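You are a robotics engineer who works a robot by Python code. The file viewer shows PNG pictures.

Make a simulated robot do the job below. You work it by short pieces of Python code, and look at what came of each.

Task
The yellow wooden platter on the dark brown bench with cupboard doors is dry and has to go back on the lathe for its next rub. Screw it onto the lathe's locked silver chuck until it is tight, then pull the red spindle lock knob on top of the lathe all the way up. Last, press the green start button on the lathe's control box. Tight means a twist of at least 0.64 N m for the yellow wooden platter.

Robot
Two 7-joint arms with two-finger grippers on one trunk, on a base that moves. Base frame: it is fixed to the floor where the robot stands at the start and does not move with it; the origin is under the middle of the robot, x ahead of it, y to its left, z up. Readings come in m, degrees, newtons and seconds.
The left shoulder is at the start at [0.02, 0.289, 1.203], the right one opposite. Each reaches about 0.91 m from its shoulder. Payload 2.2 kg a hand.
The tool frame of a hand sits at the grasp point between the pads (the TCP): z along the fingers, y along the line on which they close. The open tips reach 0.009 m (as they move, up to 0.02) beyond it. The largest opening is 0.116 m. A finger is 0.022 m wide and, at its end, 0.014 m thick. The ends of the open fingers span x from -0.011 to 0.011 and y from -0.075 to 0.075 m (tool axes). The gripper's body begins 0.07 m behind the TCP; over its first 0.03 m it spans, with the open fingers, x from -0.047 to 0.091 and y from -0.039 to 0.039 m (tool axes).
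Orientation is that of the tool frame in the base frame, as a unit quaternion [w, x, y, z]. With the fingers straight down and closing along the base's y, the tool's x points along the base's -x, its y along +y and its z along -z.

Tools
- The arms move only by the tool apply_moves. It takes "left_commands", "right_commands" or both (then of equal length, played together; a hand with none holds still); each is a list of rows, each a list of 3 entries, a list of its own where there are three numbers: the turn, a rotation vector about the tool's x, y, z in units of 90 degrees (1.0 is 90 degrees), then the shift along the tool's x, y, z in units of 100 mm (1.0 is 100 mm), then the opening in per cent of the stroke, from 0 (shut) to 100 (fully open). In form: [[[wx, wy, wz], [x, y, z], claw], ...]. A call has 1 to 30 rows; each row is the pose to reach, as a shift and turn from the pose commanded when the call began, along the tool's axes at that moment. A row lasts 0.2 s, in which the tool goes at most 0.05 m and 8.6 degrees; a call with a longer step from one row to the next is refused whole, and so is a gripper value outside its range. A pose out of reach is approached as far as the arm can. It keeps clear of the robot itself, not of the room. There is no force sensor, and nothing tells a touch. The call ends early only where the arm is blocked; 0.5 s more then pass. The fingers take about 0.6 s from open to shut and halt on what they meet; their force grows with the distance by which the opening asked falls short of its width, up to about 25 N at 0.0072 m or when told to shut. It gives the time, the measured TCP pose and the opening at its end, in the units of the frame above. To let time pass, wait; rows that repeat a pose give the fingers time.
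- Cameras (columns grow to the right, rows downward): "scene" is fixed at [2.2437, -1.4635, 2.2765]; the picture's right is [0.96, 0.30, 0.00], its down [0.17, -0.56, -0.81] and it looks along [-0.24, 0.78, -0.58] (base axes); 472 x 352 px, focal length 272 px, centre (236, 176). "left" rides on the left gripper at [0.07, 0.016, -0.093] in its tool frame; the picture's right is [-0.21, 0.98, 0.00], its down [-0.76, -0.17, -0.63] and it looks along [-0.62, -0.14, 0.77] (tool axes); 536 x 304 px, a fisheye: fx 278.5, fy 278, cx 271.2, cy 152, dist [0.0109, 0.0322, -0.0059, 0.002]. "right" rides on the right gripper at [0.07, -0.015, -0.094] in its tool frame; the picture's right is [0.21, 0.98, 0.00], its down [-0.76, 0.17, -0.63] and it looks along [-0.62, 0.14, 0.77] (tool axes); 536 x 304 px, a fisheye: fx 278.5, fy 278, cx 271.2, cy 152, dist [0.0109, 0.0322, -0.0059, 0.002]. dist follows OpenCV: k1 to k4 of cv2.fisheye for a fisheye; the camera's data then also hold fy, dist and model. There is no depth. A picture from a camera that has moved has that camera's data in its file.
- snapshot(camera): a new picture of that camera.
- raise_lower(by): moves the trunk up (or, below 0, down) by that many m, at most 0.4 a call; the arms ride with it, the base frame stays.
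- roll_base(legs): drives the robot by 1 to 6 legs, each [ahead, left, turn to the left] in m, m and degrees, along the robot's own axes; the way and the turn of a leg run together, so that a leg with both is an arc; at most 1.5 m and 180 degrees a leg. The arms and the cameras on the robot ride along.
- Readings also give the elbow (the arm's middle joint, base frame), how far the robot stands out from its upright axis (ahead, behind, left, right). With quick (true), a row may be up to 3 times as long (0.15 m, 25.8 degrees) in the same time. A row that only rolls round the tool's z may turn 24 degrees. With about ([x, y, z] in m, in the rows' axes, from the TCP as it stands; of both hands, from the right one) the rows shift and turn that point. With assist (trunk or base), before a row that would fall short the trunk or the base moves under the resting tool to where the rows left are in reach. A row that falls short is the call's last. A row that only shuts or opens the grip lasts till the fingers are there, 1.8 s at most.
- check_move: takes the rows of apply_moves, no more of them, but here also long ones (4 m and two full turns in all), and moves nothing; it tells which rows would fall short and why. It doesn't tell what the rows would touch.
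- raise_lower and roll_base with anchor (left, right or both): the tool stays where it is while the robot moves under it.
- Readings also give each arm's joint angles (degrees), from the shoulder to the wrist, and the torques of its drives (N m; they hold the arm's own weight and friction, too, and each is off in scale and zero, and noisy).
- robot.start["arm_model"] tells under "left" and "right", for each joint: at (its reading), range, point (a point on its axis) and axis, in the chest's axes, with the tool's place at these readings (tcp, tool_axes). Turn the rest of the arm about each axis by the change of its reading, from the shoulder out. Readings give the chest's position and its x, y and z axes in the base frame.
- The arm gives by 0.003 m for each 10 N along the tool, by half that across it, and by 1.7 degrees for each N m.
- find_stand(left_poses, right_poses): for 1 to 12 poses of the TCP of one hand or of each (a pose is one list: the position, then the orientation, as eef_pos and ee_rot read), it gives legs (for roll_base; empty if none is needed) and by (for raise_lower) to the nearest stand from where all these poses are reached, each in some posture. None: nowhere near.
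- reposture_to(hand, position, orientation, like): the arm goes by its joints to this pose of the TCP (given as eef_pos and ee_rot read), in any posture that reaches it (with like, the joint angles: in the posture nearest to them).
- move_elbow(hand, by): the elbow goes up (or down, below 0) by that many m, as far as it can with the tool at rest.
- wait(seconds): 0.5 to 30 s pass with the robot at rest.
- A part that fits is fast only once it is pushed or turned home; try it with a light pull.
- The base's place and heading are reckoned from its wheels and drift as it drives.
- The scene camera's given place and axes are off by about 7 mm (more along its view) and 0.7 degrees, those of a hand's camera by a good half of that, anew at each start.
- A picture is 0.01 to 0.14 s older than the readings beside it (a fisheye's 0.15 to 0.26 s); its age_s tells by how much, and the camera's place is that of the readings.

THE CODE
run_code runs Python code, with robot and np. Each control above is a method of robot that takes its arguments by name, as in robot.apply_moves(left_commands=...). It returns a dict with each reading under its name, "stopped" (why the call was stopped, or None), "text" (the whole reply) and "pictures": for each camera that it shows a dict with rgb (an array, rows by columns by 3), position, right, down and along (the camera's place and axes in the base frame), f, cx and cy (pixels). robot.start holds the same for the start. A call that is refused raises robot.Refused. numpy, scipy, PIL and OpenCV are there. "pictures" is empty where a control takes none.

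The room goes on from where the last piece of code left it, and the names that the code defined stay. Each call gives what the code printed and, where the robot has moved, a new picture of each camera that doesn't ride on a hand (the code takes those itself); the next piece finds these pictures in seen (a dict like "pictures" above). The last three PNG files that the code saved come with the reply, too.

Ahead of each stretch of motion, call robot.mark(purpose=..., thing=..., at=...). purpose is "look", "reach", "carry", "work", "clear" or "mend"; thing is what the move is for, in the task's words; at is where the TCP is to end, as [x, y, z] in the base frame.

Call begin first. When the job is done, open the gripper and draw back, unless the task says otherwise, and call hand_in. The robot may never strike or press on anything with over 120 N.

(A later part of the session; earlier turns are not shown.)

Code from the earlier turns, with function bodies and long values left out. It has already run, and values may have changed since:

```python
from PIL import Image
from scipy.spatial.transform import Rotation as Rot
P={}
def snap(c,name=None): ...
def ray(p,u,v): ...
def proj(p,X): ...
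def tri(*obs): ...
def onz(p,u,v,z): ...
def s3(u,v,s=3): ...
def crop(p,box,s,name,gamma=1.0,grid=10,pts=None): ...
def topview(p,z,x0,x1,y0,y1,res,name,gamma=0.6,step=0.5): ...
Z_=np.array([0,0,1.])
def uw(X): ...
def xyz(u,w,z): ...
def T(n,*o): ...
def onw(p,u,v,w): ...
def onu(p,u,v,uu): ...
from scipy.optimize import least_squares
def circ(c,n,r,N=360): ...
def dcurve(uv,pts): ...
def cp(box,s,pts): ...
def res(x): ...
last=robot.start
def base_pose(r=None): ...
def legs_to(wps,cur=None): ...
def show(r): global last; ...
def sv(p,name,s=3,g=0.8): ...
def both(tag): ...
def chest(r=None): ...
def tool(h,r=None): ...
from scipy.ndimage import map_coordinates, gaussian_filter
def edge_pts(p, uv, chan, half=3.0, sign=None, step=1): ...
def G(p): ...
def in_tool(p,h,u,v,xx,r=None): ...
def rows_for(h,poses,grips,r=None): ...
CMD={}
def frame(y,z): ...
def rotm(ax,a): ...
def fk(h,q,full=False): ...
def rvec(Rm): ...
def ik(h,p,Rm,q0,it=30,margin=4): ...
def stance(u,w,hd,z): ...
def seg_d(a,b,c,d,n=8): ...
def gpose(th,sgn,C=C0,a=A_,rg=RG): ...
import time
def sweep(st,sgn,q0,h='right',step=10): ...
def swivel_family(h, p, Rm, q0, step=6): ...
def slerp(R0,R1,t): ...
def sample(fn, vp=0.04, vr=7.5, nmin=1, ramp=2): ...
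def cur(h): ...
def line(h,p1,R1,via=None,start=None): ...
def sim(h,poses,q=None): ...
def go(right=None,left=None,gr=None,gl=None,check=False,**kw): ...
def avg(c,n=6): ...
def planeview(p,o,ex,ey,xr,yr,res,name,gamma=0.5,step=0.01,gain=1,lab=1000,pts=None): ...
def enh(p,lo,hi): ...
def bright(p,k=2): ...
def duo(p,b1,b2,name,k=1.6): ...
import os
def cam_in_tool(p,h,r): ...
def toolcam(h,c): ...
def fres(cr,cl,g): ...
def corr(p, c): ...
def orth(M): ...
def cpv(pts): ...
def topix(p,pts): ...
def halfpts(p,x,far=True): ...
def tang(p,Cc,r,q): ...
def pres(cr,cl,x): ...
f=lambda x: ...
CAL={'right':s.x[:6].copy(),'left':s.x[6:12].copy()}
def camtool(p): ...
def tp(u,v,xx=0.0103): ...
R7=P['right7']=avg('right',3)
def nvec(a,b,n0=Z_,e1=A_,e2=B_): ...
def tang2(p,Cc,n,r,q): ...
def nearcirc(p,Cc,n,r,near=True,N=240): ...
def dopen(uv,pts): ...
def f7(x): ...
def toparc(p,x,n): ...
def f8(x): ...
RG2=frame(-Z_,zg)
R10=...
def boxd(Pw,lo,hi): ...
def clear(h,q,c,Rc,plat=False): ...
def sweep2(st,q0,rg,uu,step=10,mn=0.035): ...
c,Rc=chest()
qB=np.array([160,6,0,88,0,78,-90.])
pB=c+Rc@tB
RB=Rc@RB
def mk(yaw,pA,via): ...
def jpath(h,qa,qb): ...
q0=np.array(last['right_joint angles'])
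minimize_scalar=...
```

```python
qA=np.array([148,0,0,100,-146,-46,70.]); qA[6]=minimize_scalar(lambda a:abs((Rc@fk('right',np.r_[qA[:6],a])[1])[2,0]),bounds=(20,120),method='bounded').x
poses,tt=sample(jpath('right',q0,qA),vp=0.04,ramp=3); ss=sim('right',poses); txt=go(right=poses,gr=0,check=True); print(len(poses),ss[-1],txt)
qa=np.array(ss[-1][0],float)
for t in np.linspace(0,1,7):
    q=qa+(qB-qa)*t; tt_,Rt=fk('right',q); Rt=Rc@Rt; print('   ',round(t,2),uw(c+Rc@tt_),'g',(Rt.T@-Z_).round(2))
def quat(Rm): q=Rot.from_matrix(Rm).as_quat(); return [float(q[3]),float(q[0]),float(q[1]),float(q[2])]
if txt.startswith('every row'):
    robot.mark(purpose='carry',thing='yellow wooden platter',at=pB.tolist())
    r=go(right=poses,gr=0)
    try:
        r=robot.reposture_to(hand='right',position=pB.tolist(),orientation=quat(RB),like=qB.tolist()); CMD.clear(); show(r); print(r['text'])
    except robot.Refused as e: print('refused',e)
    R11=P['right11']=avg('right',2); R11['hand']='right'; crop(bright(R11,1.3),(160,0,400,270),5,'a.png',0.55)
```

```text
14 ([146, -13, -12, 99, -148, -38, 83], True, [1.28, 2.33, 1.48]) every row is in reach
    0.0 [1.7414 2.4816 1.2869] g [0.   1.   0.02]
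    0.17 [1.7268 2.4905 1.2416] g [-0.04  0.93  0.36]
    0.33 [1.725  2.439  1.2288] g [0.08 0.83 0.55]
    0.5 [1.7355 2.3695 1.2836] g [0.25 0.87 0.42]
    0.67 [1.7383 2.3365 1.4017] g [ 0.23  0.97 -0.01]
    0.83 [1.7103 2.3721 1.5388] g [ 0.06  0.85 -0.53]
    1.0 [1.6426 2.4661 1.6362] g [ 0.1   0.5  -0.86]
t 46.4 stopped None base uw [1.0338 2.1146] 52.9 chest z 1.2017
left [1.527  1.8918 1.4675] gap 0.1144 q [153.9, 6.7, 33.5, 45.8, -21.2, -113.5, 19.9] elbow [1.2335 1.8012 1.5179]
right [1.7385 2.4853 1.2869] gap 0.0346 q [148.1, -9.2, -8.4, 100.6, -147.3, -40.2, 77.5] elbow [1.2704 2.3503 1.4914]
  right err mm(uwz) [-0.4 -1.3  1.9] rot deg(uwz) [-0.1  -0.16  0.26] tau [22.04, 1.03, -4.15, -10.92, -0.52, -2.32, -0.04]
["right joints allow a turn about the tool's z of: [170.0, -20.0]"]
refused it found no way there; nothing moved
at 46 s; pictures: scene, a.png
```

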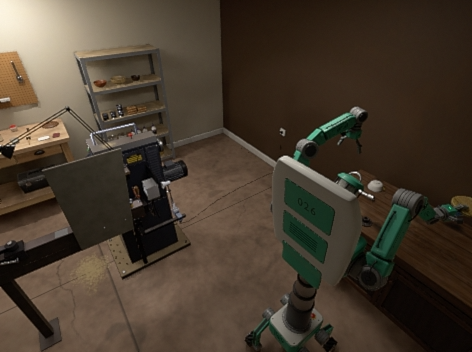

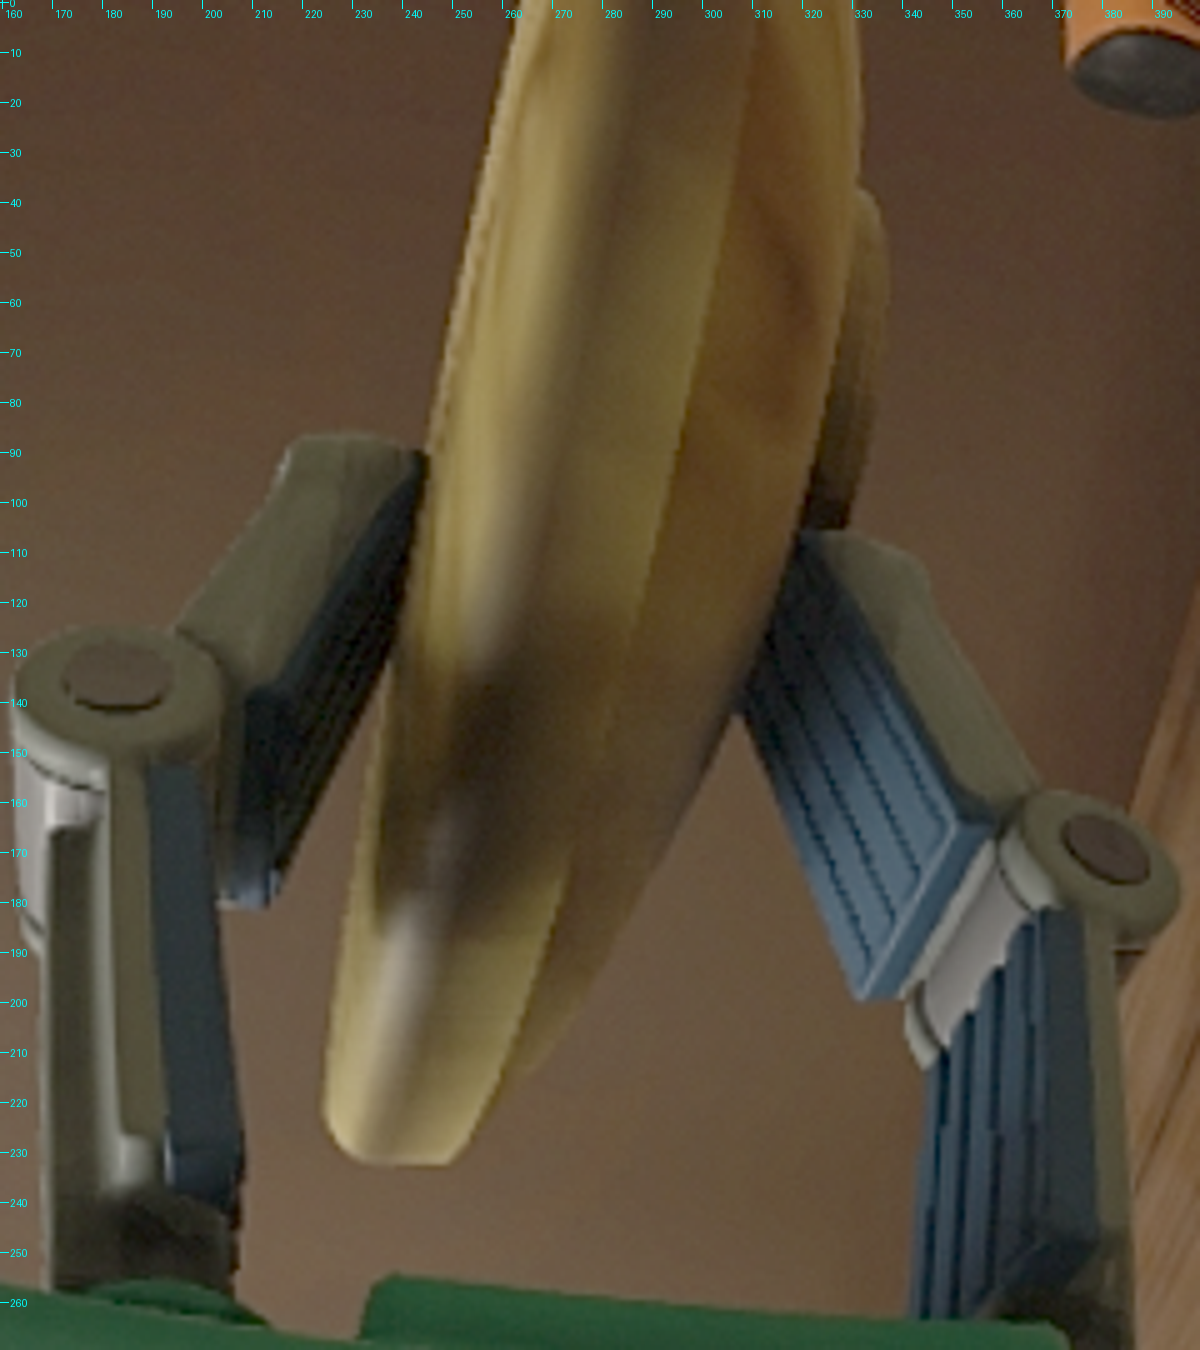

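```python
c,Rc=chest(); qa=np.array(last['right_joint angles'])
def jstats(qa,qb):
    T_=[fk('right',qa+(qb-qa)*t) for t in np.linspace(0,1,21)]; X=np.array([c+Rc@t for t,_ in T_]); g=np.array([(Rc@R__).T@-Z_ for _,R__ in T_])
    d=X[-1]-X[0]; tt=np.clip((X-X[0])@d/(d@d),0,1); dev=np.linalg.norm(X-X[0]-np.outer(tt,d),axis=1).max()
    return round(X[0,2]-X[:,2].min(),3),round(dev,3),np.abs(g[:,0]).max().round(2),uw(X[-1]),g[-1].round(2)
for qb in ([160,6,0,88,0,78,-90],[163,6,0,80,0,65,-90],[162,4,0,76,0,55,-90],[160,4,0,70,0,50,-90],[163,4,0,80,-10,55,-80],[163,4,0,78,-20,55,-72]):
    print(qb,jstats(qa,np.array(qb,float)))
```

```text
[160, 6, 0, 88, 0, 78, -90] (np.float64(0.061), np.float64(0.144), np.float64(0.27), array([1.6435, 2.467 , 1.6354]), array([ 0.1 ,  0.5 , -0.86]))
[163, 6, 0, 80, 0, 65, -90] (np.float64(0.028), np.float64(0.13), np.float64(0.21), array([1.6404, 2.4715, 1.7032]), array([ 0.1 ,  0.53, -0.84]))
[162, 4, 0, 76, 0, 55, -90] (np.float64(0.018), np.float64(0.118), np.float64(0.16), array([1.6675, 2.4497, 1.7056]), array([ 0.07,  0.63, -0.77]))
[160, 4, 0, 70, 0, 50, -90] (np.float64(0.01), np.float64(0.115), np.float64(0.14), array([1.6805, 2.4521, 1.7216]), array([ 0.07,  0.64, -0.76]))
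[163, 4, 0, 80, -10, 55, -80] (np.float64(0.021), np.float64(0.109), np.float64(0.17), array([1.67  , 2.4181, 1.6828]), array([ 0.01,  0.68, -0.74]))
[163, 4, 0, 78, -20, 55, -72] (np.float64(0.015), np.float64(0.104), np.float64(0.16), array([1.6646, 2.3901, 1.6936]), array([-0.07,  0.68, -0.73]))
at 46 s; pictures: none, as the robot has not moved
```

```python
for qb in ([163,6,0,82,0,68,-94],[162,4,0,76,0,58,-92]):
    qB=np.array(qb,float); print(jstats(qa,qB)); tB,RB=fk('right',qB); pB=c+Rc@tB; RB=Rc@RB
    robot.mark(purpose='carry',thing='yellow wooden platter',at=pB.tolist())
    try:
        r=robot.reposture_to(hand='right',position=pB.tolist(),orientation=quat(RB),like=qB.tolist()); CMD.clear(); show(r); print(r['text']); break
    except robot.Refused as e: print('refused',e)
R12=P['right12']=avg('right',2); R12['hand']='right'; crop(bright(R12,1.3),(160,0,400,270),5,'a.png',0.55)
```

```text
(np.float64(0.034), np.float64(0.133), np.float64(0.18), array([1.6368, 2.4704, 1.6934]), array([ 0.06,  0.52, -0.85]))
refused it found no way there; nothing moved
(np.float64(0.019), np.float64(0.124), np.float64(0.15), array([1.6589, 2.45  , 1.7122]), array([ 0.05,  0.59, -0.81]))
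refused it found no way there; nothing moved
at 46 s; pictures: scene, a.png
```

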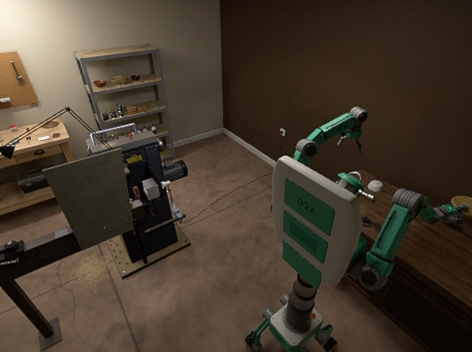

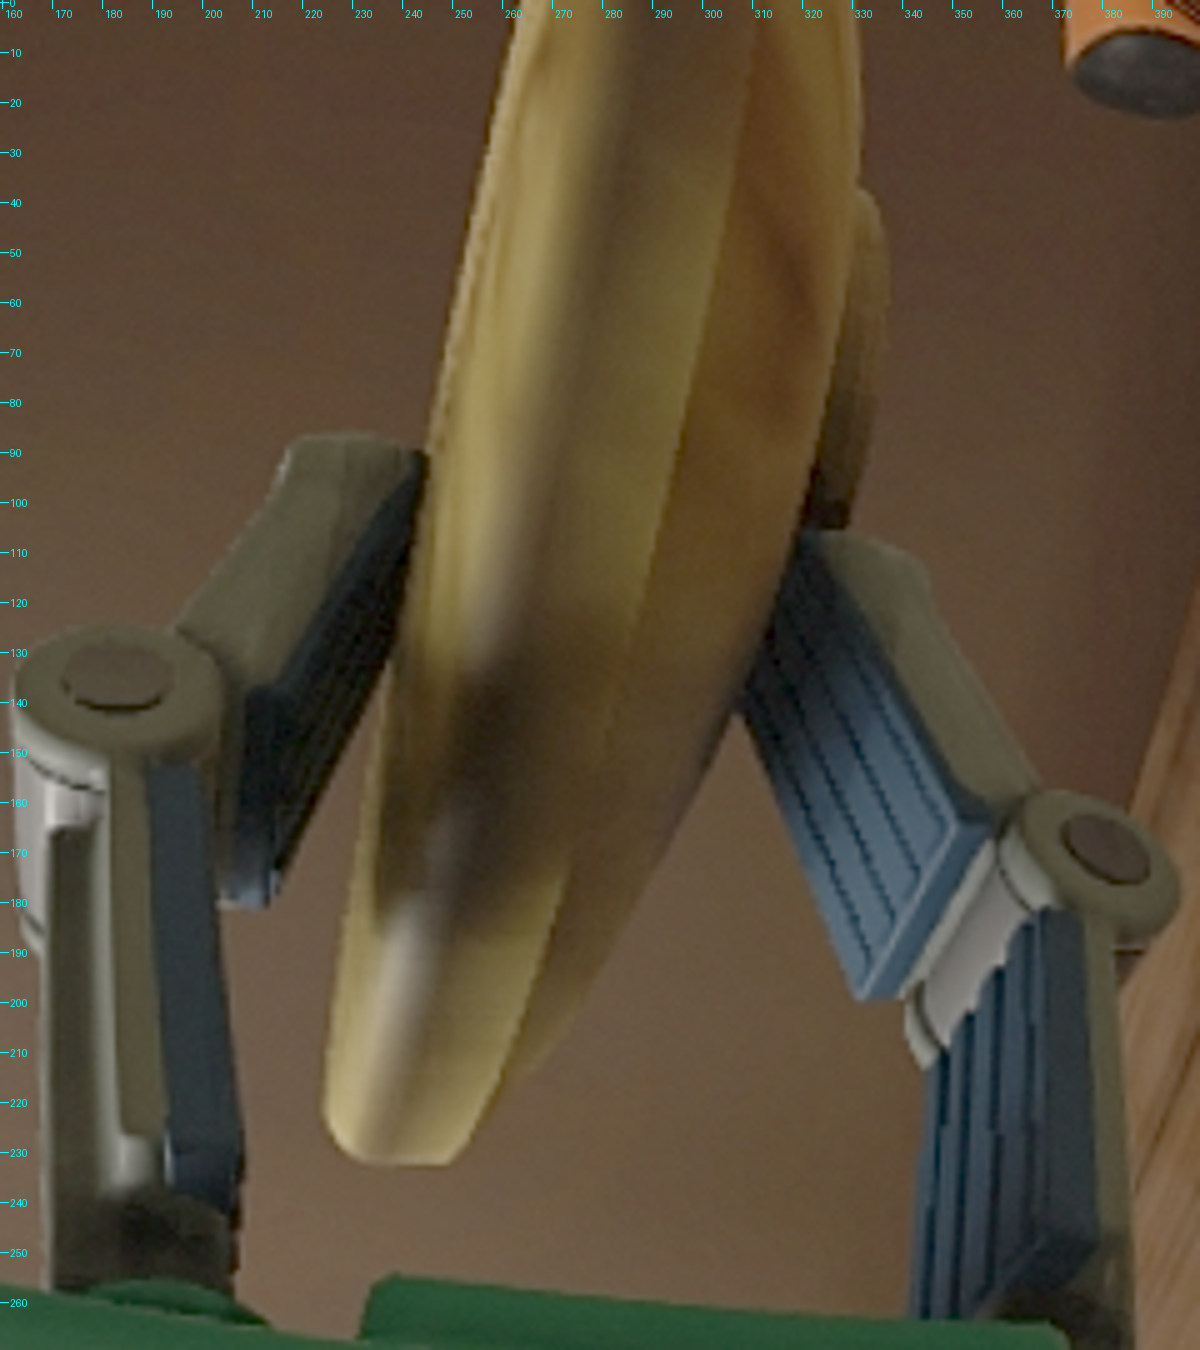

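```python
CMD.clear()
for qb in ([163,6,0,82,0,68,-94],[155,15,0,76,0,58,-100],[155,20,15,76,-15,58,-100],[150,10,0,65,0,58,-100]):
    qb=np.array(qb,float); poses,tt=sample(jpath('right',qa,qb),vp=0.045,vr=8,ramp=2); ss=sim('right',poses)
    print(qb,len(poses),[o[0] for o in ss[len(ss)//3::len(ss)//4]],ss[-1]); print('   ',go(right=poses[:30],gr=0,check=True))
p0,R0=tool('right')
for a in (-20,-40,-90): print(a,go(right=[(p0,R0@rotm(Z_,np.radians(a)))],gr=0,check=True))
```

```text
[163.   6.   0.  82.   0.  68. -94.] 22 [[154, 8, 7, 91, -143, -1, 52], [138, 39, 57, 87, -163, -17, 22], [91, 31, 146, 81, -163, -24, -55]] ([98, 36, 146, 75, -163, -16, -62], False, [1.36, 2.6, 1.27])
    right hand would fall short: row 18, 19, 20, 21, 22 (row 18: joint 3, 5 at its end (1 is at the shoulder); short by 0.031 m and 8.0 degrees; another posture of the arm reaches the last pose; with assist the robot looks for a place from which the rows are in reach)
[ 155.   15.    0.   76.    0.   58. -100.] 20 [[150, 4, -2, 89, -140, 0, 54], [138, 40, 48, 82, -163, -16, 25], [88, 37, 146, 74, -163, -25, -55]] ([93, 41, 146, 69, -163, -21, -60], False, [1.34, 2.63, 1.24])
    right hand would fall short: row 16, 17, 18, 19, 20 (row 16: joint 3, 5 at its end (1 is at the shoulder); short by 0.01 m and 4.0 degrees; another posture of the arm reaches the last pose; with assist the robot looks for a place from which the rows are in reach)
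[ 155.   20.   15.   76.  -15.   58. -100.] 21 [[150, 10, 9, 88, -149, 0, 52], [132, 39, 61, 82, -163, -11, 17], [89, 31, 146, 76, -163, -19, -55]] ([94, 34, 146, 70, -163, -14, -59], False, [1.37, 2.59, 1.25])
    right hand would fall short: row 18, 19, 20, 21 (row 18: joint 3, 5 at its end (1 is at the shoulder); short by 0.01 m and 4.0 degrees; another posture of the arm reaches the last pose; with assist the robot looks for a place from which the rows are in reach)
[ 150.   10.    0.   65.    0.   58. -100.] 20 [[148, 4, 0, 83, -140, 0, 52], [131, 37, 58, 74, -163, -15, 15], [93, 29, 146, 63, -163, -14, -65]] ([99, 30, 146, 53, -163, -4, -71], False, [1.37, 2.57, 1.28])
    right hand would fall short: row 16, 17, 18, 19, 20 (row 16: joint 3, 5 at its end (1 is at the shoulder); short by 0.018 m and 5.0 degrees; another posture of the arm reaches the last pose; with assist the robot looks for a place from which the rows are in reach)
-20 every row is in reach
-40 every row is in reach
-90 every row is in reach
at 46 s; pictures: scene
```

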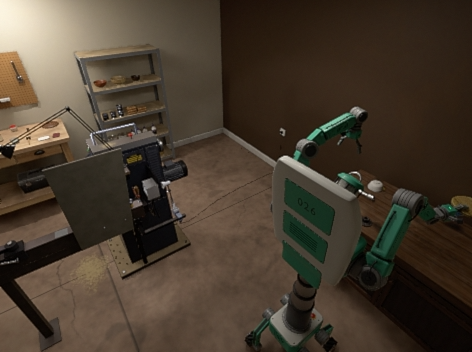

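```python
for qb in ([152,12,0,76,-15,62,-80],[150,15,15,72,-30,62,-80],[145,15,10,66,-35,58,-70],[148,5,0,72,-40,45,-55]):
    qB=np.array(qb,float); print(qb,jstats(qa,qB)); tB,RB=fk('right',qB); pB=c+Rc@tB; RB=Rc@RB
    robot.mark(purpose='carry',thing='yellow wooden platter',at=pB.tolist())
    try:
        r=robot.reposture_to(hand='right',position=pB.tolist(),orientation=quat(RB),like=qB.tolist()); CMD.clear(); show(r); print(r['text']); break
    except robot.Refused as e: print('refused',e)
R12=P['right12']=avg('right',2); R12['hand']='right'; crop(bright(R12,1.3),(160,0,400,270),5,'a.png',0.55)
```

```text
[152, 12, 0, 76, -15, 62, -80] (np.float64(0.053), np.float64(0.11), np.float64(0.23), array([1.725 , 2.4959, 1.6012]), array([ 0.05,  0.67, -0.74]))
refused it found no way there; nothing moved
[150, 15, 15, 72, -30, 62, -80] (np.float64(0.053), np.float64(0.156), np.float64(0.18), array([1.7109, 2.3968, 1.6374]), array([-0.06,  0.61, -0.79]))
refused it found no way there; nothing moved
[145, 15, 10, 66, -35, 58, -70] (np.float64(0.053), np.float64(0.134), np.float64(0.2), array([1.7547, 2.4276, 1.597 ]), array([-0.05,  0.7 , -0.72]))
refused it found no way there; nothing moved
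[148, 5, 0, 72, -40, 45, -55] (np.float64(0.042), np.float64(0.092), np.float64(0.14), array([1.7829, 2.3651, 1.5211]), array([-0.04,  0.92, -0.38]))
refused it found no way there; nothing moved
at 46 s; pictures: scene, a.png
```

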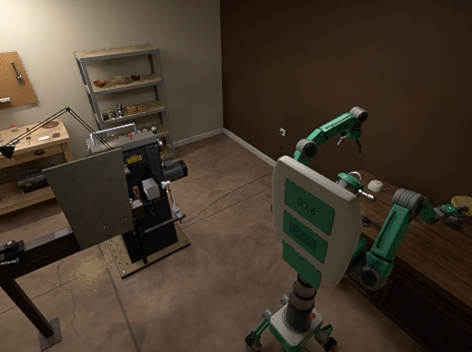

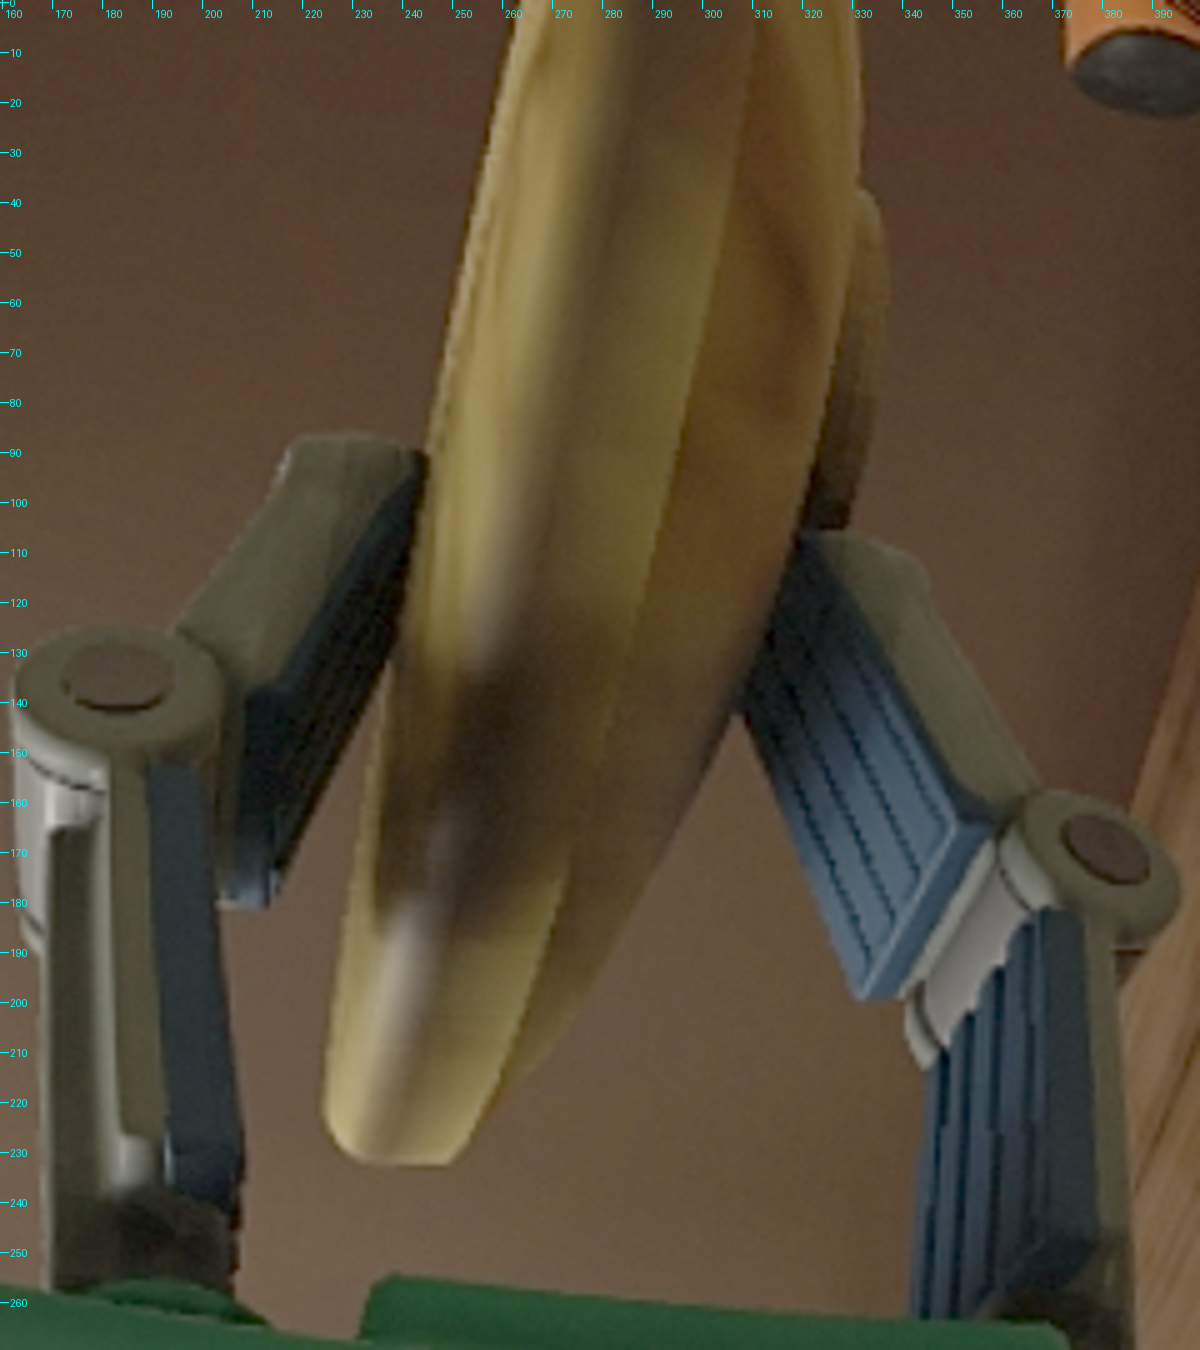

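```python
from scipy.interpolate import CubicSpline
c,Rc=chest(); qa=np.array(last['right_joint angles'])
def build(x,n=None):
    Q=np.vstack([qa,x.reshape(-1,7)]); cs=CubicSpline(np.linspace(0,1,len(Q)),Q,bc_type='natural')
    return cs
def evalx(x,n=26,verbose=False):
    cs=build(x); q=qa.copy(); prev=fk('right',qa); Ln=0; pen=0; qs=[]
    for s_ in np.linspace(0,1,n+1)[1:]:
        t,Rt=fk('right',cs(s_)); st=max(np.linalg.norm(t-prev[0])/0.045,np.degrees(np.linalg.norm(rvec(Rt@prev[1].T)))/8); Ln+=st; prev=(t,Rt)
        q2,ok=ik('right',t,Rt,q,8,margin=3); pen+=0 if ok else 3
        pen+=max(0,np.abs(q2-q).max()/max(st,0.3)-14)*0.3; q=q2; qs.append(q)
        g=Rt.T@-Z_; pen+=max(0,abs(g[0])-0.3)*20+max(0,0.05-t[2])*50+max(0,-3-q[1]-max(0,6-30*s_))*0.1*(q[0]>145)+max(0,q[0]-163)*0.3
    w=fk('right',q,True)[2][5]
    pen+=max(0,-55-q[4])*0.5+max(0,45-q[5])*0.5+max(0,abs(q[2]-10)-25)*0.2+max(0,q[1]-35)*0.2+max(0,0.27-w[2])*100+max(0,g[2]+0.75)*30+max(0,abs(g[0])-0.1)*20+max(0,abs(t[1]+0.29)-0.12)*50
    if verbose: print(np.array(qs)[1::3].round().astype(int),q.round(),Ln,pen,t.round(2),g.round(2))
    return Ln+pen
rng=np.random.default_rng(0)
x=np.array([[153,0,0,82,-85,-38,5],[156,4,0,74,-45,-10,-40],[160,6,0,80,-15,65,-80]],float).ravel(); fx=evalx(x); print(fx)
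t0=time.time(); sg=6
while time.time()-t0<90:
    y=x+rng.normal(size=x.size)*sg*(rng.random(x.size)<0.35); fy=evalx(y)
    if fy<fx: x,fx=y,fy; sg=min(sg*1.2,10)
    else: sg=max(sg*0.985,1.5)
print(x.reshape(-1,7).round(),fx); evalx(x,verbose=True); XC=x.copy()
```

```text
67.11738632054997
[[142.  -8. -20.  73. -70. -32.  24.]
 [161.  25.   2.  60. -60.   6. -44.]
 [159.  10.  -8.  76. -17.  58. -66.]] 18.445824073276995
[[ 144  -14  -16   94 -125  -38   69]
 [ 142  -13  -19   84  -96  -39   50]
 [ 143   -5  -13   75  -82  -39   32]
 [ 147    7   -6   67  -78  -31   10]
 [ 154   19    3   62  -78  -17  -13]
 [ 161   21   -6   60  -71    9  -25]
 [ 162   17  -13   63  -49   29  -41]
 [ 161   14  -11   68  -33   44  -54]
 [ 159   10   -8   76  -16   58  -66]] [159.  10.  -8.  76. -16.  58. -66.] 17.729221254730543 0.7166028185464506 [ 0.64 -0.41  0.46] [ 0.1   0.65 -0.75]
at 46 s; pictures: none, as the robot has not moved
```

```python
cs=build(XC); p0,R0=cur('right'); t0_,Rt0=fk('right',qa); dp=p0-(c+Rc@t0_); dR=(Rc@Rt0).T@R0
def fn(s):
    t,Rt=fk('right',cs(s)); return c+Rc@t+dp,Rc@Rt@dR
poses,tt=sample(fn,vp=0.036,vr=6.5,ramp=2); ss=sim('right',poses); print(len(poses),ss[-1],all(o[1] for o in ss))
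for p_,R__ in poses[::3]+poses[-1:]: print('   ',uw(p_),'z',uw(R__[:,2]).round(2),'g',(R__.T@-Z_).round(2))
txt=go(right=poses,gr=0,check=True); print(txt)
if txt.startswith('every row') and ss[-1][0][4]>-60:
    robot.mark(purpose='carry',thing='yellow wooden platter',at=poses[-1][0].tolist())
    r=go(right=poses,gr=0)
    R12=P['right12']=avg('right',2); R12['hand']='right'; crop(bright(R12,1.3),(160,0,400,270),5,'a.png',0.55)
```

```text
24 ([158, 9, -9, 76, -16, 58, -65], True, [1.22, 2.46, 1.52]) True
    [1.7391 2.4938 1.2894] z [ 0.9   0.43 -0.03] g [0.   1.   0.03]
    [1.7368 2.5541 1.3077] z [ 0.75  0.67 -0.02] g [0.09 1.   0.01]
    [1.7411 2.5987 1.3266] z [ 0.58  0.79 -0.18] g [0.23 0.96 0.18]
    [1.7712 2.6235 1.4041] z [ 0.76  0.58 -0.29] g [0.29 0.91 0.29]
    [1.7638 2.6466 1.508 ] z [ 0.93  0.35 -0.12] g [0.28 0.95 0.12]
    [1.7297 2.6599 1.6049] z [0.97 0.17 0.14] g [ 0.2   0.97 -0.14]
    [1.6936 2.6373 1.6752] z [0.91 0.01 0.42] g [ 0.09  0.9  -0.42]
    [1.689  2.5485 1.6793] z [ 0.73 -0.08  0.67] g [ 0.07  0.74 -0.67]
    [1.6889 2.5224 1.6579] z [ 0.67 -0.04  0.75] g [ 0.09  0.66 -0.75]
every row is in reach
t 52.4 stopped None base uw [1.0338 2.1146] 52.9 chest z 1.2027
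left [1.5266 1.8923 1.469 ] gap 0.1144 q [153.9, 6.7, 33.5, 45.9, -21.2, -113.4, 19.9] elbow [1.2362 1.7999 1.5211]
right [1.6859 2.5232 1.658 ] gap 0.0346 q [158.8, 6.6, -11.9, 76.8, -13.9, 59.3, -63.5] elbow [1.2154 2.4496 1.5301]
  right err mm(uwz) [-3.   0.8  0.1] rot deg(uwz) [ 0.05  0.09 -0.31] tau [20.21, -2.72, 0.39, -11.99, 0.46, 1.55, 0.0]
["right joints allow a turn about the tool's z of: [360.0, -120.0]"]
at 52 s; pictures: scene, a.png
```

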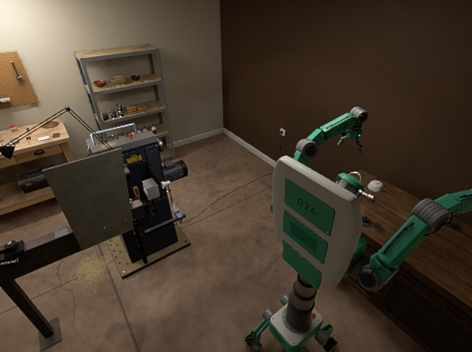

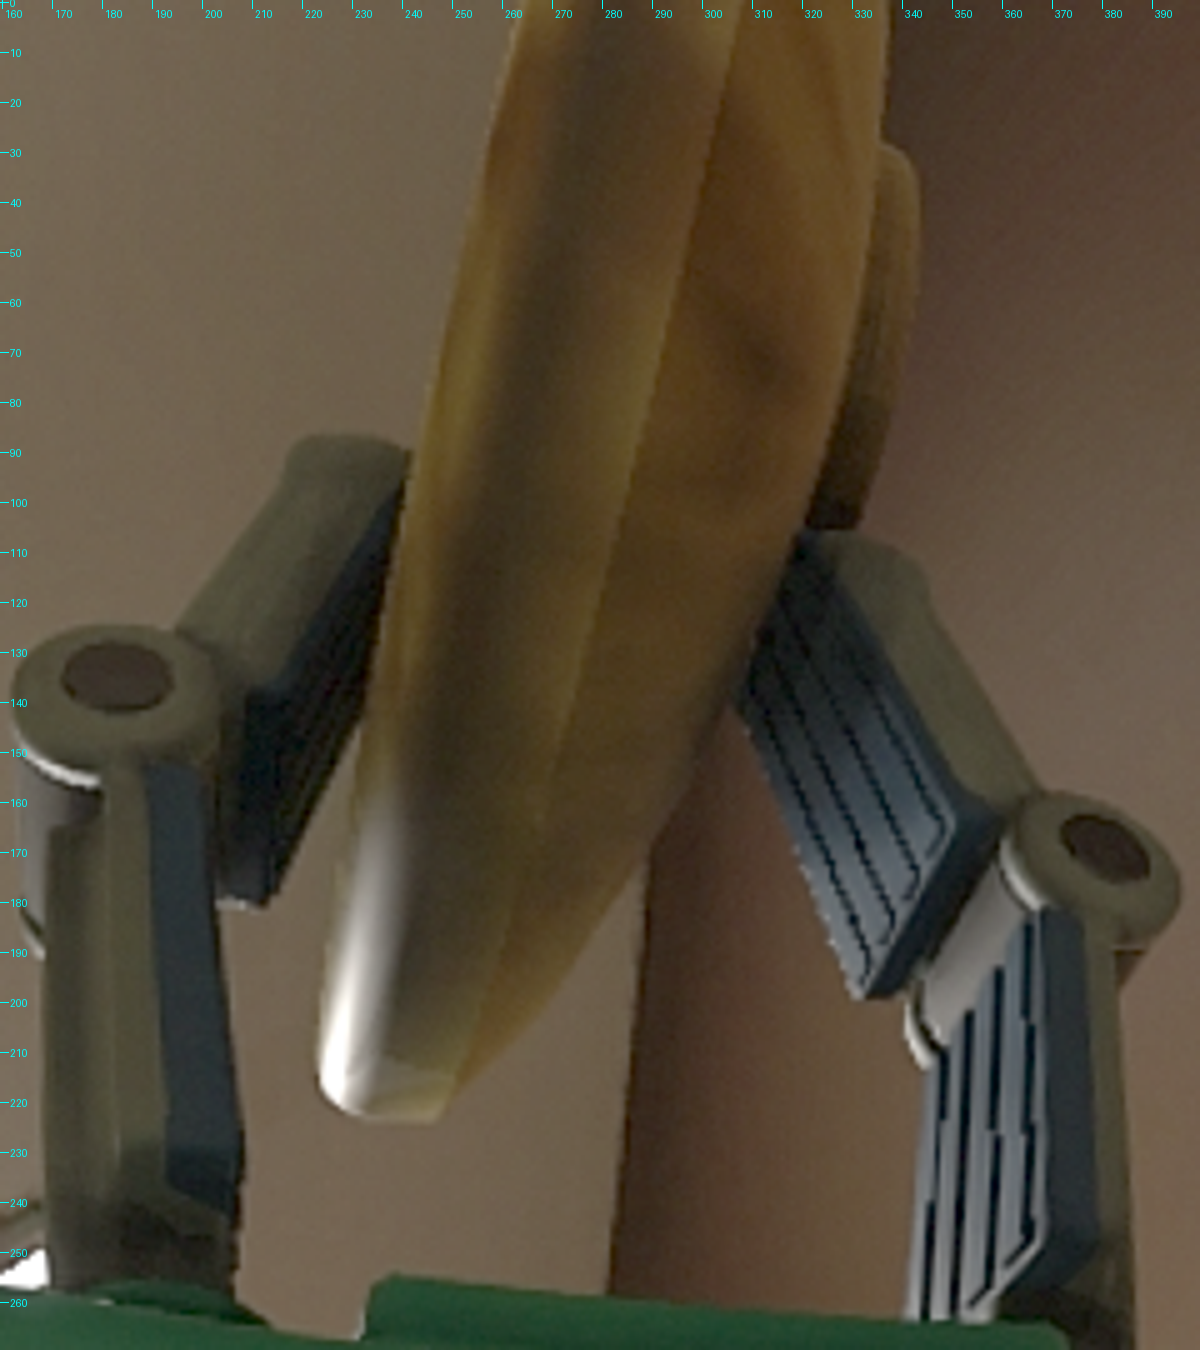

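```python
r=robot.wait(seconds=1.5); show(r)
R13=P['right13']=avg('right',4); R13['hand']='right'
crop(bright(R13,1.6),(200,0,380,240),6,'a.png',0.55)
d=np.abs(R13['rgb']-R12['rgb']).mean(2); Image.fromarray(np.clip(d*12,0,255).astype(np.uint8)).crop((200,0,380,240)).resize((720,960)).save('b.png')
```

```text
t 53.9 stopped None base uw [1.0338 2.1146] 52.9 chest z 1.2027
left [1.5266 1.8923 1.469 ] gap 0.1144 q [153.9, 6.7, 33.5, 45.9, -21.2, -113.4, 19.9] elbow [1.2362 1.7999 1.5211]
right [1.6859 2.5235 1.658 ] gap 0.0346 q [158.8, 6.6, -11.9, 76.8, -13.9, 59.3, -63.5] elbow [1.2154 2.4496 1.5301]
at 54 s; pictures: scene, a.png, b.png
```

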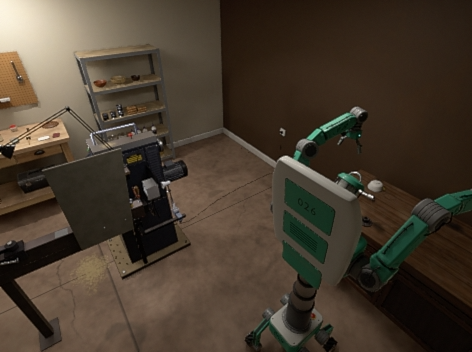

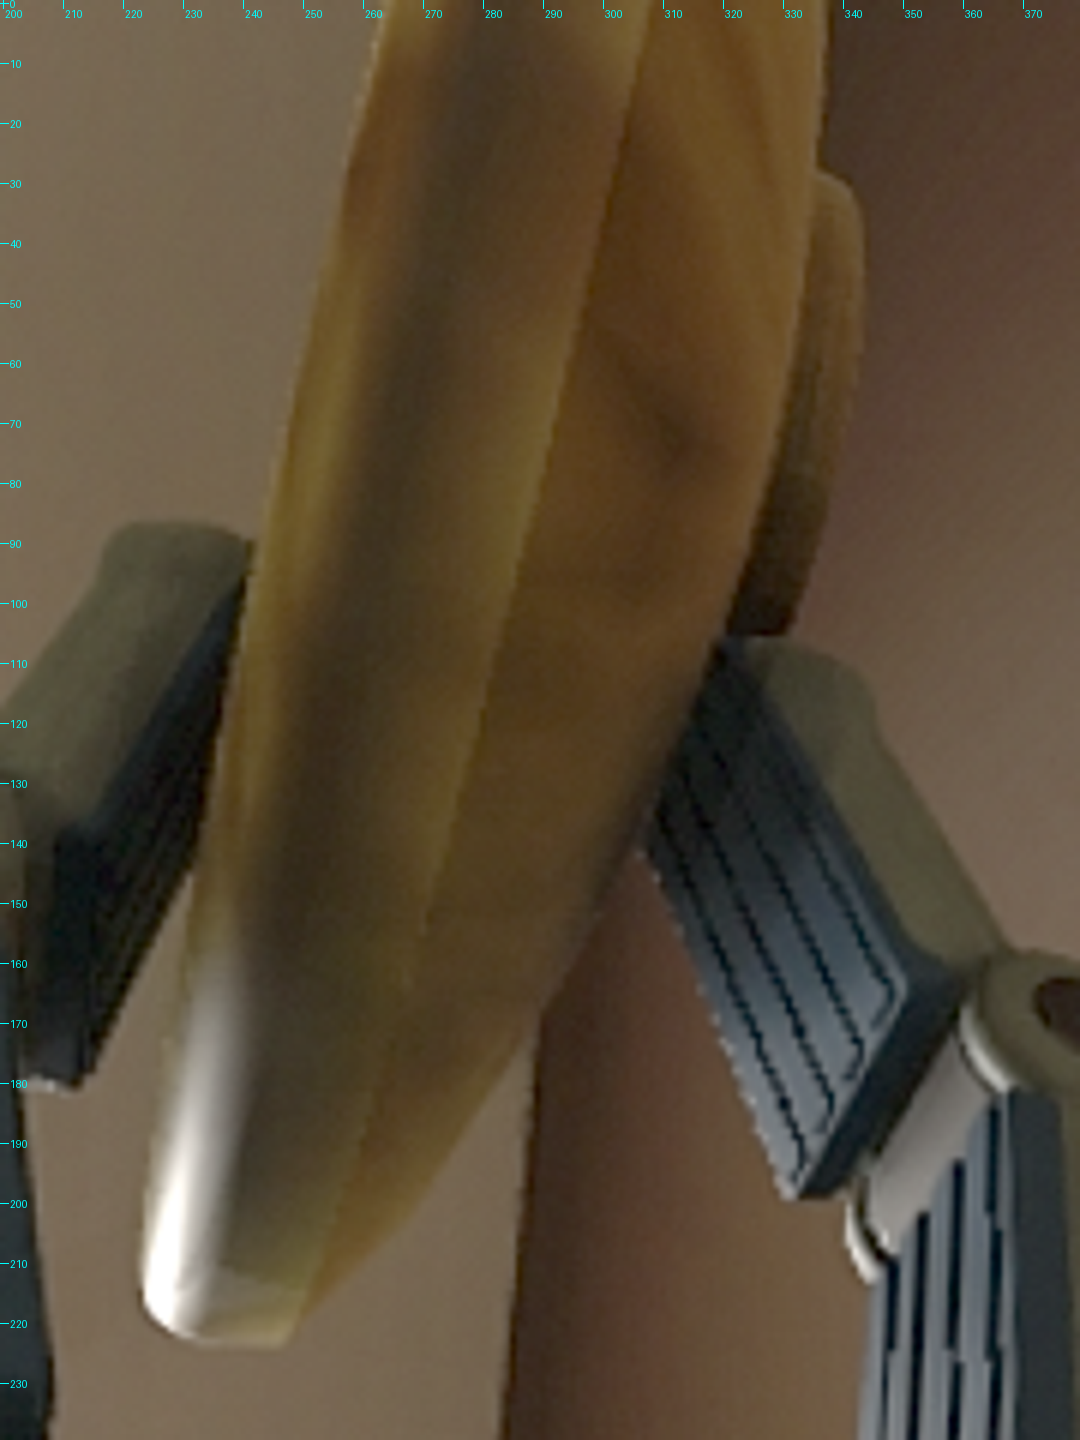

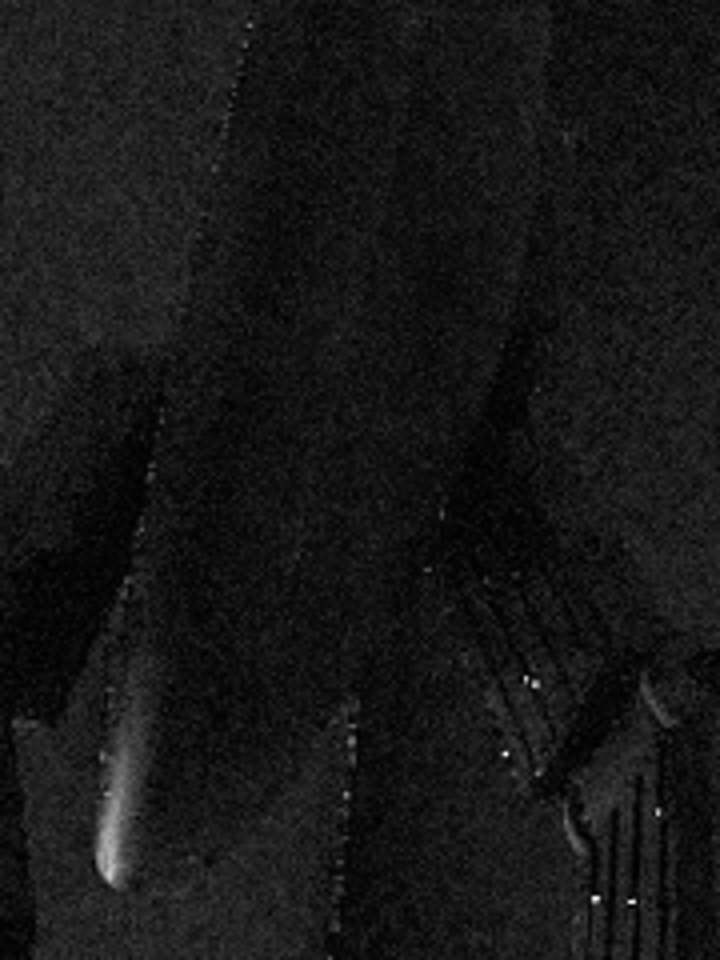

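```python
def cat(names,out):
    ims=[Image.open(n) for n in names]; im=Image.new('RGB',(sum(i.width for i in ims),max(i.height for i in ims))); x=0
    for i in ims: im.paste(i,(x,0)); x+=i.width
    im.save(out); [os.remove(n) for n in names]
crop(bright(R10,2.5),(305,10,355,120),10,'t1.png',0.6); crop(bright(R13,2.5),(305,10,355,120),10,'t2.png',0.6); crop(bright(R7,3),(310,10,360,120),10,'t3.png',0.6); cat(['t1.png','t2.png','t3.png'],'a.png')
crop(bright(R10,2),(215,195,275,240),10,'t1.png',0.6); crop(bright(R13,2),(215,195,275,240),10,'t2.png',0.6); cat(['t1.png','t2.png'],'b.png')
```

```text
at 54 s; pictures: a.png, b.png
```

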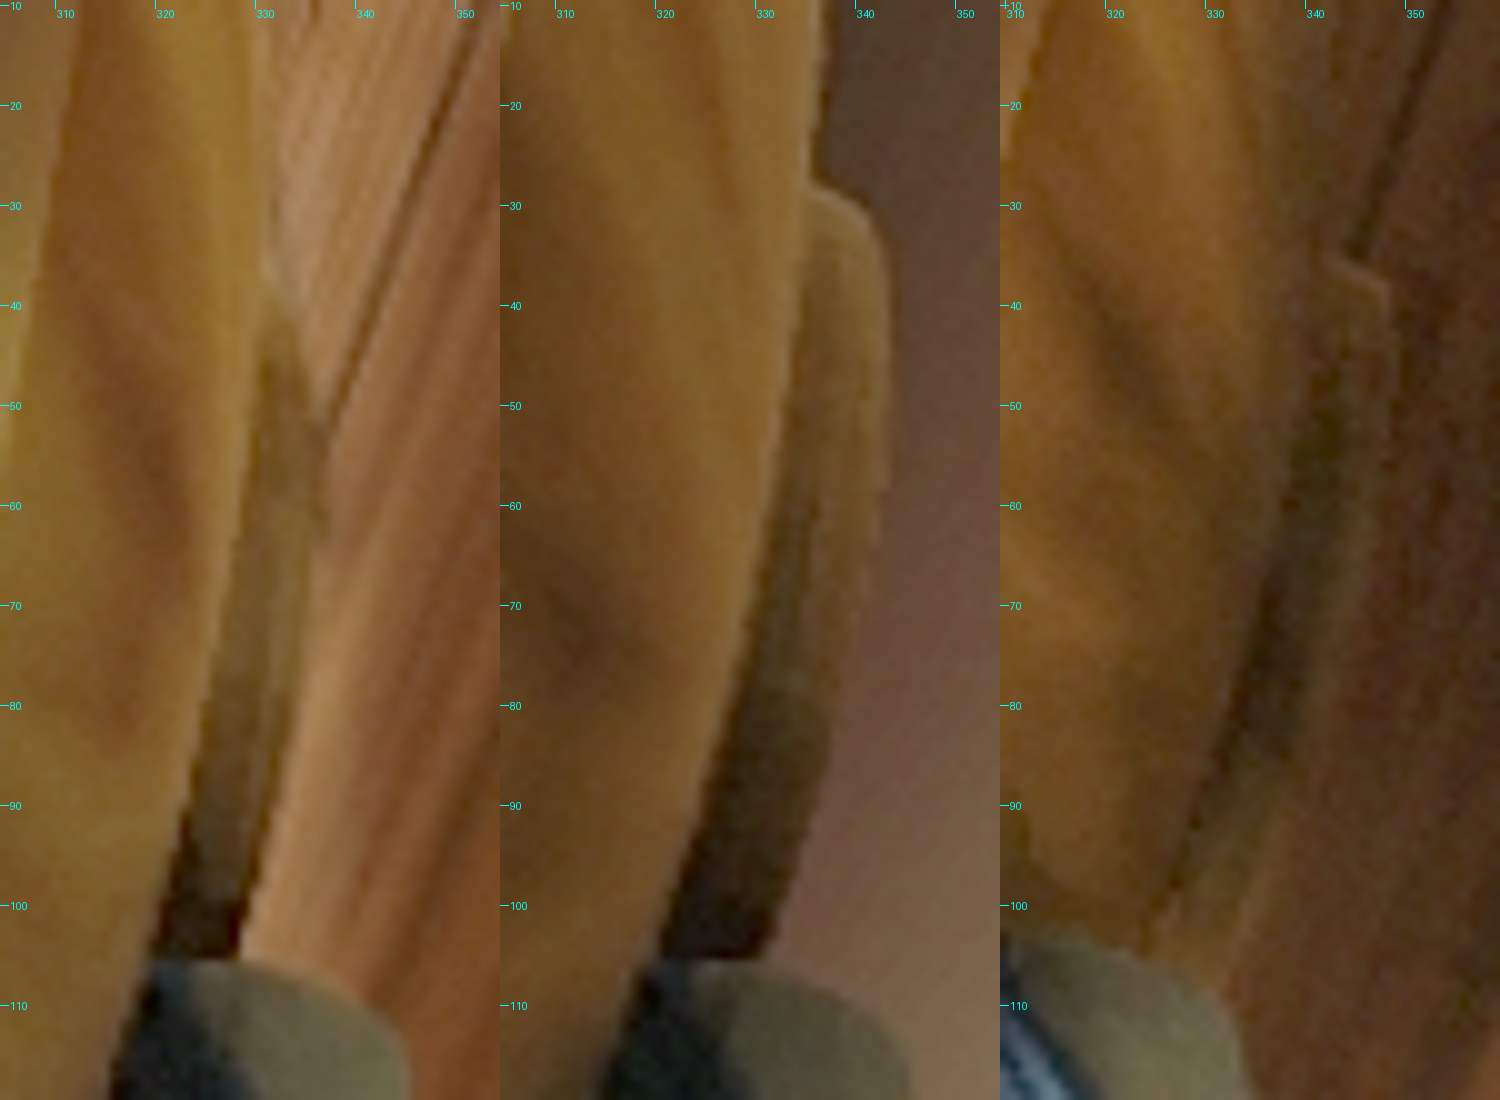

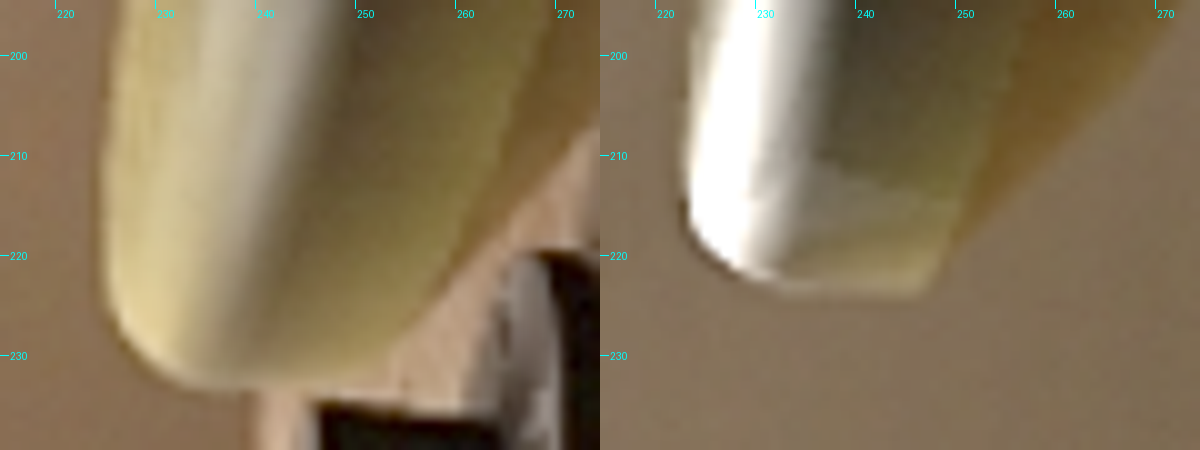

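```python
from scipy.spatial import ConvexHull
from scipy.interpolate import PchipInterpolator
def basis(n):
    e1=np.cross(n,[0.3,0.5,0.81]); e1/=np.linalg.norm(e1); return e1,np.cross(n,e1)
TH=np.linspace(0,2*np.pi,144,endpoint=False); CS,SN=np.cos(TH),np.sin(TH)
def rev(Cc,n,prof):
    e1,e2=basis(n); ring=np.outer(CS,e1)+np.outer(SN,e2)
    return np.concatenate([Cc-d*n+r*ring for r,d in prof])
def profs(sh):
    Rp,Rcr,Hr,Rf,Hf,d75,d60,d45,d31,rr=np.array(sh)/1000
    top=[(Rp-rr+rr*np.sin(a),rr-rr*np.cos(a)) for a in np.linspace(0,np.pi/2,4)]
    f=PchipInterpolator([0.031,0.045,0.06,0.075,Rcr],[d31,d45,d60,d75,Hr])
    return top+[(Rcr,Hr)]+[(r,float(f(r))) for r in (0.084,0.075,0.067,0.06,0.052,0.045,0.038,0.031)],[(Rf,Hf-0.012),(Rf,Hf)]
def hullpx(p,X):
    Y=X-p['position']; ax=Y.mean(0); ax/=np.linalg.norm(ax); e1,e2=basis(ax); xy=np.stack([Y@e1,Y@e2],1)/(Y@ax)[:,None]
    v=ConvexHull(xy).vertices; H=X[v]; H=np.stack([H*(1-t)+np.roll(H,-1,0)*t for t in (0,0.5)],1).reshape(-1,3); return proj(p,H)
def dcv(uv,pts,closed=True):
    if len(pts)==0: return np.zeros(0)
    a=uv if closed else uv[:-1]; ab=(np.roll(uv,-1,0)-uv) if closed else uv[1:]-a
    q=np.asarray(pts)[:,None,:]-a; t=np.clip((q*ab).sum(2)/np.maximum((ab*ab).sum(1),1e-12),0,1); d=q-t[...,None]*ab; n=np.hypot(d[...,0],d[...,1]); i=n.argmin(1); k=np.arange(len(i))
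    return n[k,i]*np.sign(ab[i,0]*d[k,i,1]-ab[i,1]*d[k,i,0])
def curves(p,Cc,n,sh):
    body,foot=profs(sh); return dict(body=hullpx(p,rev(Cc,n,body)),foot=hullpx(p,rev(Cc,n,foot)),crease=proj(p,nearcirc(p,Cc-sh[2]/1000*n,n,sh[1]/1000)))
def resample(uv,step,closed=True):
    u=np.vstack([uv,uv[:1]]) if closed else uv; s=np.r_[0,np.hypot(*np.diff(u,axis=0).T).cumsum()]; t=np.arange(0,s[-1],step)
    f=lambda t:np.stack([np.interp(t,s,u[:,0]),np.interp(t,s,u[:,1])],1); q=f(t); tg=f(t+1)-f(t-1); tg/=np.linalg.norm(tg,axis=1)[:,None]; return q,np.stack([tg[:,1],-tg[:,0]],1)
def refine(p,uv,keep,step=6,half=2.5,closed=True,minst=1.2):
    q,nn=resample(uv,step,closed); img=p['rgb'].astype(float); img=np.sqrt(img*255); ss=np.arange(-half,half+.01,0.1); out=[]
    Y=img@[0.3,0.59,0.11]
    for a,b in zip(q,nn):
        if not(2<a[0]<533 and 2<a[1]<301 and keep(*a)): continue
        tg=np.array([-b[1],b[0]]); v=0
        for k in(-1.5,-0.75,0,0.75,1.5):
            xy=a+k*tg+np.outer(ss,b); v=v+map_coordinates(Y,[xy[:,1],xy[:,0]],order=1,mode='nearest')/5
        g=np.abs(gaussian_filter(np.gradient(v)*10,4)); i=g.argmax()
        if 2<i<len(ss)-3 and g[i]>minst: out.append(a+ss[i]*b)
    return np.array(out).reshape(-1,2)
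def inhand_keep(u,v): return not((u<262 and 84<v<150) or (u>298 and 102<v<150) or (u>318 and 22<v<102) or v>245)
YT=np.array([0,-1.,0])
def tpose(x): return np.array(x[:3])/1000,nvec(np.radians(x[3]),np.radians(x[4]),YT,Z_,np.array([1.,0,0]))
SH=np.array([93.3,92.5,13.8,31,47.5,25.5,32,37,40,4.])
def getobs(p,pc,x,sh,keep=inhand_keep,half=2.5):
    cv=curves(pc,*tpose(x),sh)
    return dict(body=refine(p,cv['body'],keep,half=half),foot=refine(p,cv['foot'],lambda u,v:(v<100 and dcv(cv['body'],[(u,v)])[0]*dcv(cv['body'],[(0,0)])[0]>0 and abs(dcv(cv['body'],[(u,v)])[0])>2.5),step=4,half=half),crease=refine(p,cv['crease'],lambda u,v:v<cv['body'][:,1].max()-25,step=10,half=half,closed=False,minst=0.8))
def ores(pc,x,sh,ob,pose=None):
    cv=curves(pc,*(pose or tpose(x)),sh); return np.concatenate([dcv(cv[k],ob[k],k!='crease') for k in ob])
pc=toolcam('right',CAL['right'])
# hand-picked start points
man={'right10':dict(body=np.r_[cp((160,0),5,[(503,5),(455,230),(428,400),(365,760),(333,1000),(327,1090),(720,760),(650,900),(570,1040)]),cp((215,195),10,[(150,367),(230,390),(330,384)])],crease=cp((160,0),5,[(770,20),(725,290),(680,520),(615,780),(555,960)]),foot=cp((305,10),10,[(290,300),(325,470),(305,680),(255,900)])),
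     'right13':dict(body=np.r_[cp((200,0),6,[(385,5),(315,300),(255,520),(170,1020),(142,1260),(600,900),(480,1110),(380,1235),(826,10),(815,160)]),cp((215,195),10,[(130,268),(220,296),(310,296)])],crease=cp((200,0),6,[(648,10),(590,290),(515,570),(430,900),(350,1150)]),foot=cp((305,10),10,[(340,192),(385,260),(385,450),(335,720),(280,920)]))}
XS={}
for k in man:
    s=least_squares(lambda x:ores(pc,x,SH,man[k]),[0,-17.3,62,0,0],loss='soft_l1'); XS[k]=s.x; print(k,s.x.round(1),s.fun.round(1))
```

```text
right10 [ -2.3 -18.8  64.3  -1.4  -0.1] [ 0.2  0.2  1.3  0.6  0.4  0.7  1.7  2.   0.  -0.2 -1.5 -0.5  1.1  0.3
  0.5  0.3 -0.9 -5.2  0.5  2.4  3.4]
right13 [  6.4 -18.3  65.3   1.3   0.3] [ 3.3  3.2  1.1  2.3  3.1  1.   0.4  0.2 -1.3 -0.  -1.  -2.9 -2.1 -0.7
 -0.5 -2.  -1.7 -2.2 -4.4 -2.   0.3  1.2  0.6]
at 54 s; pictures: none, as the robot has not moved
```

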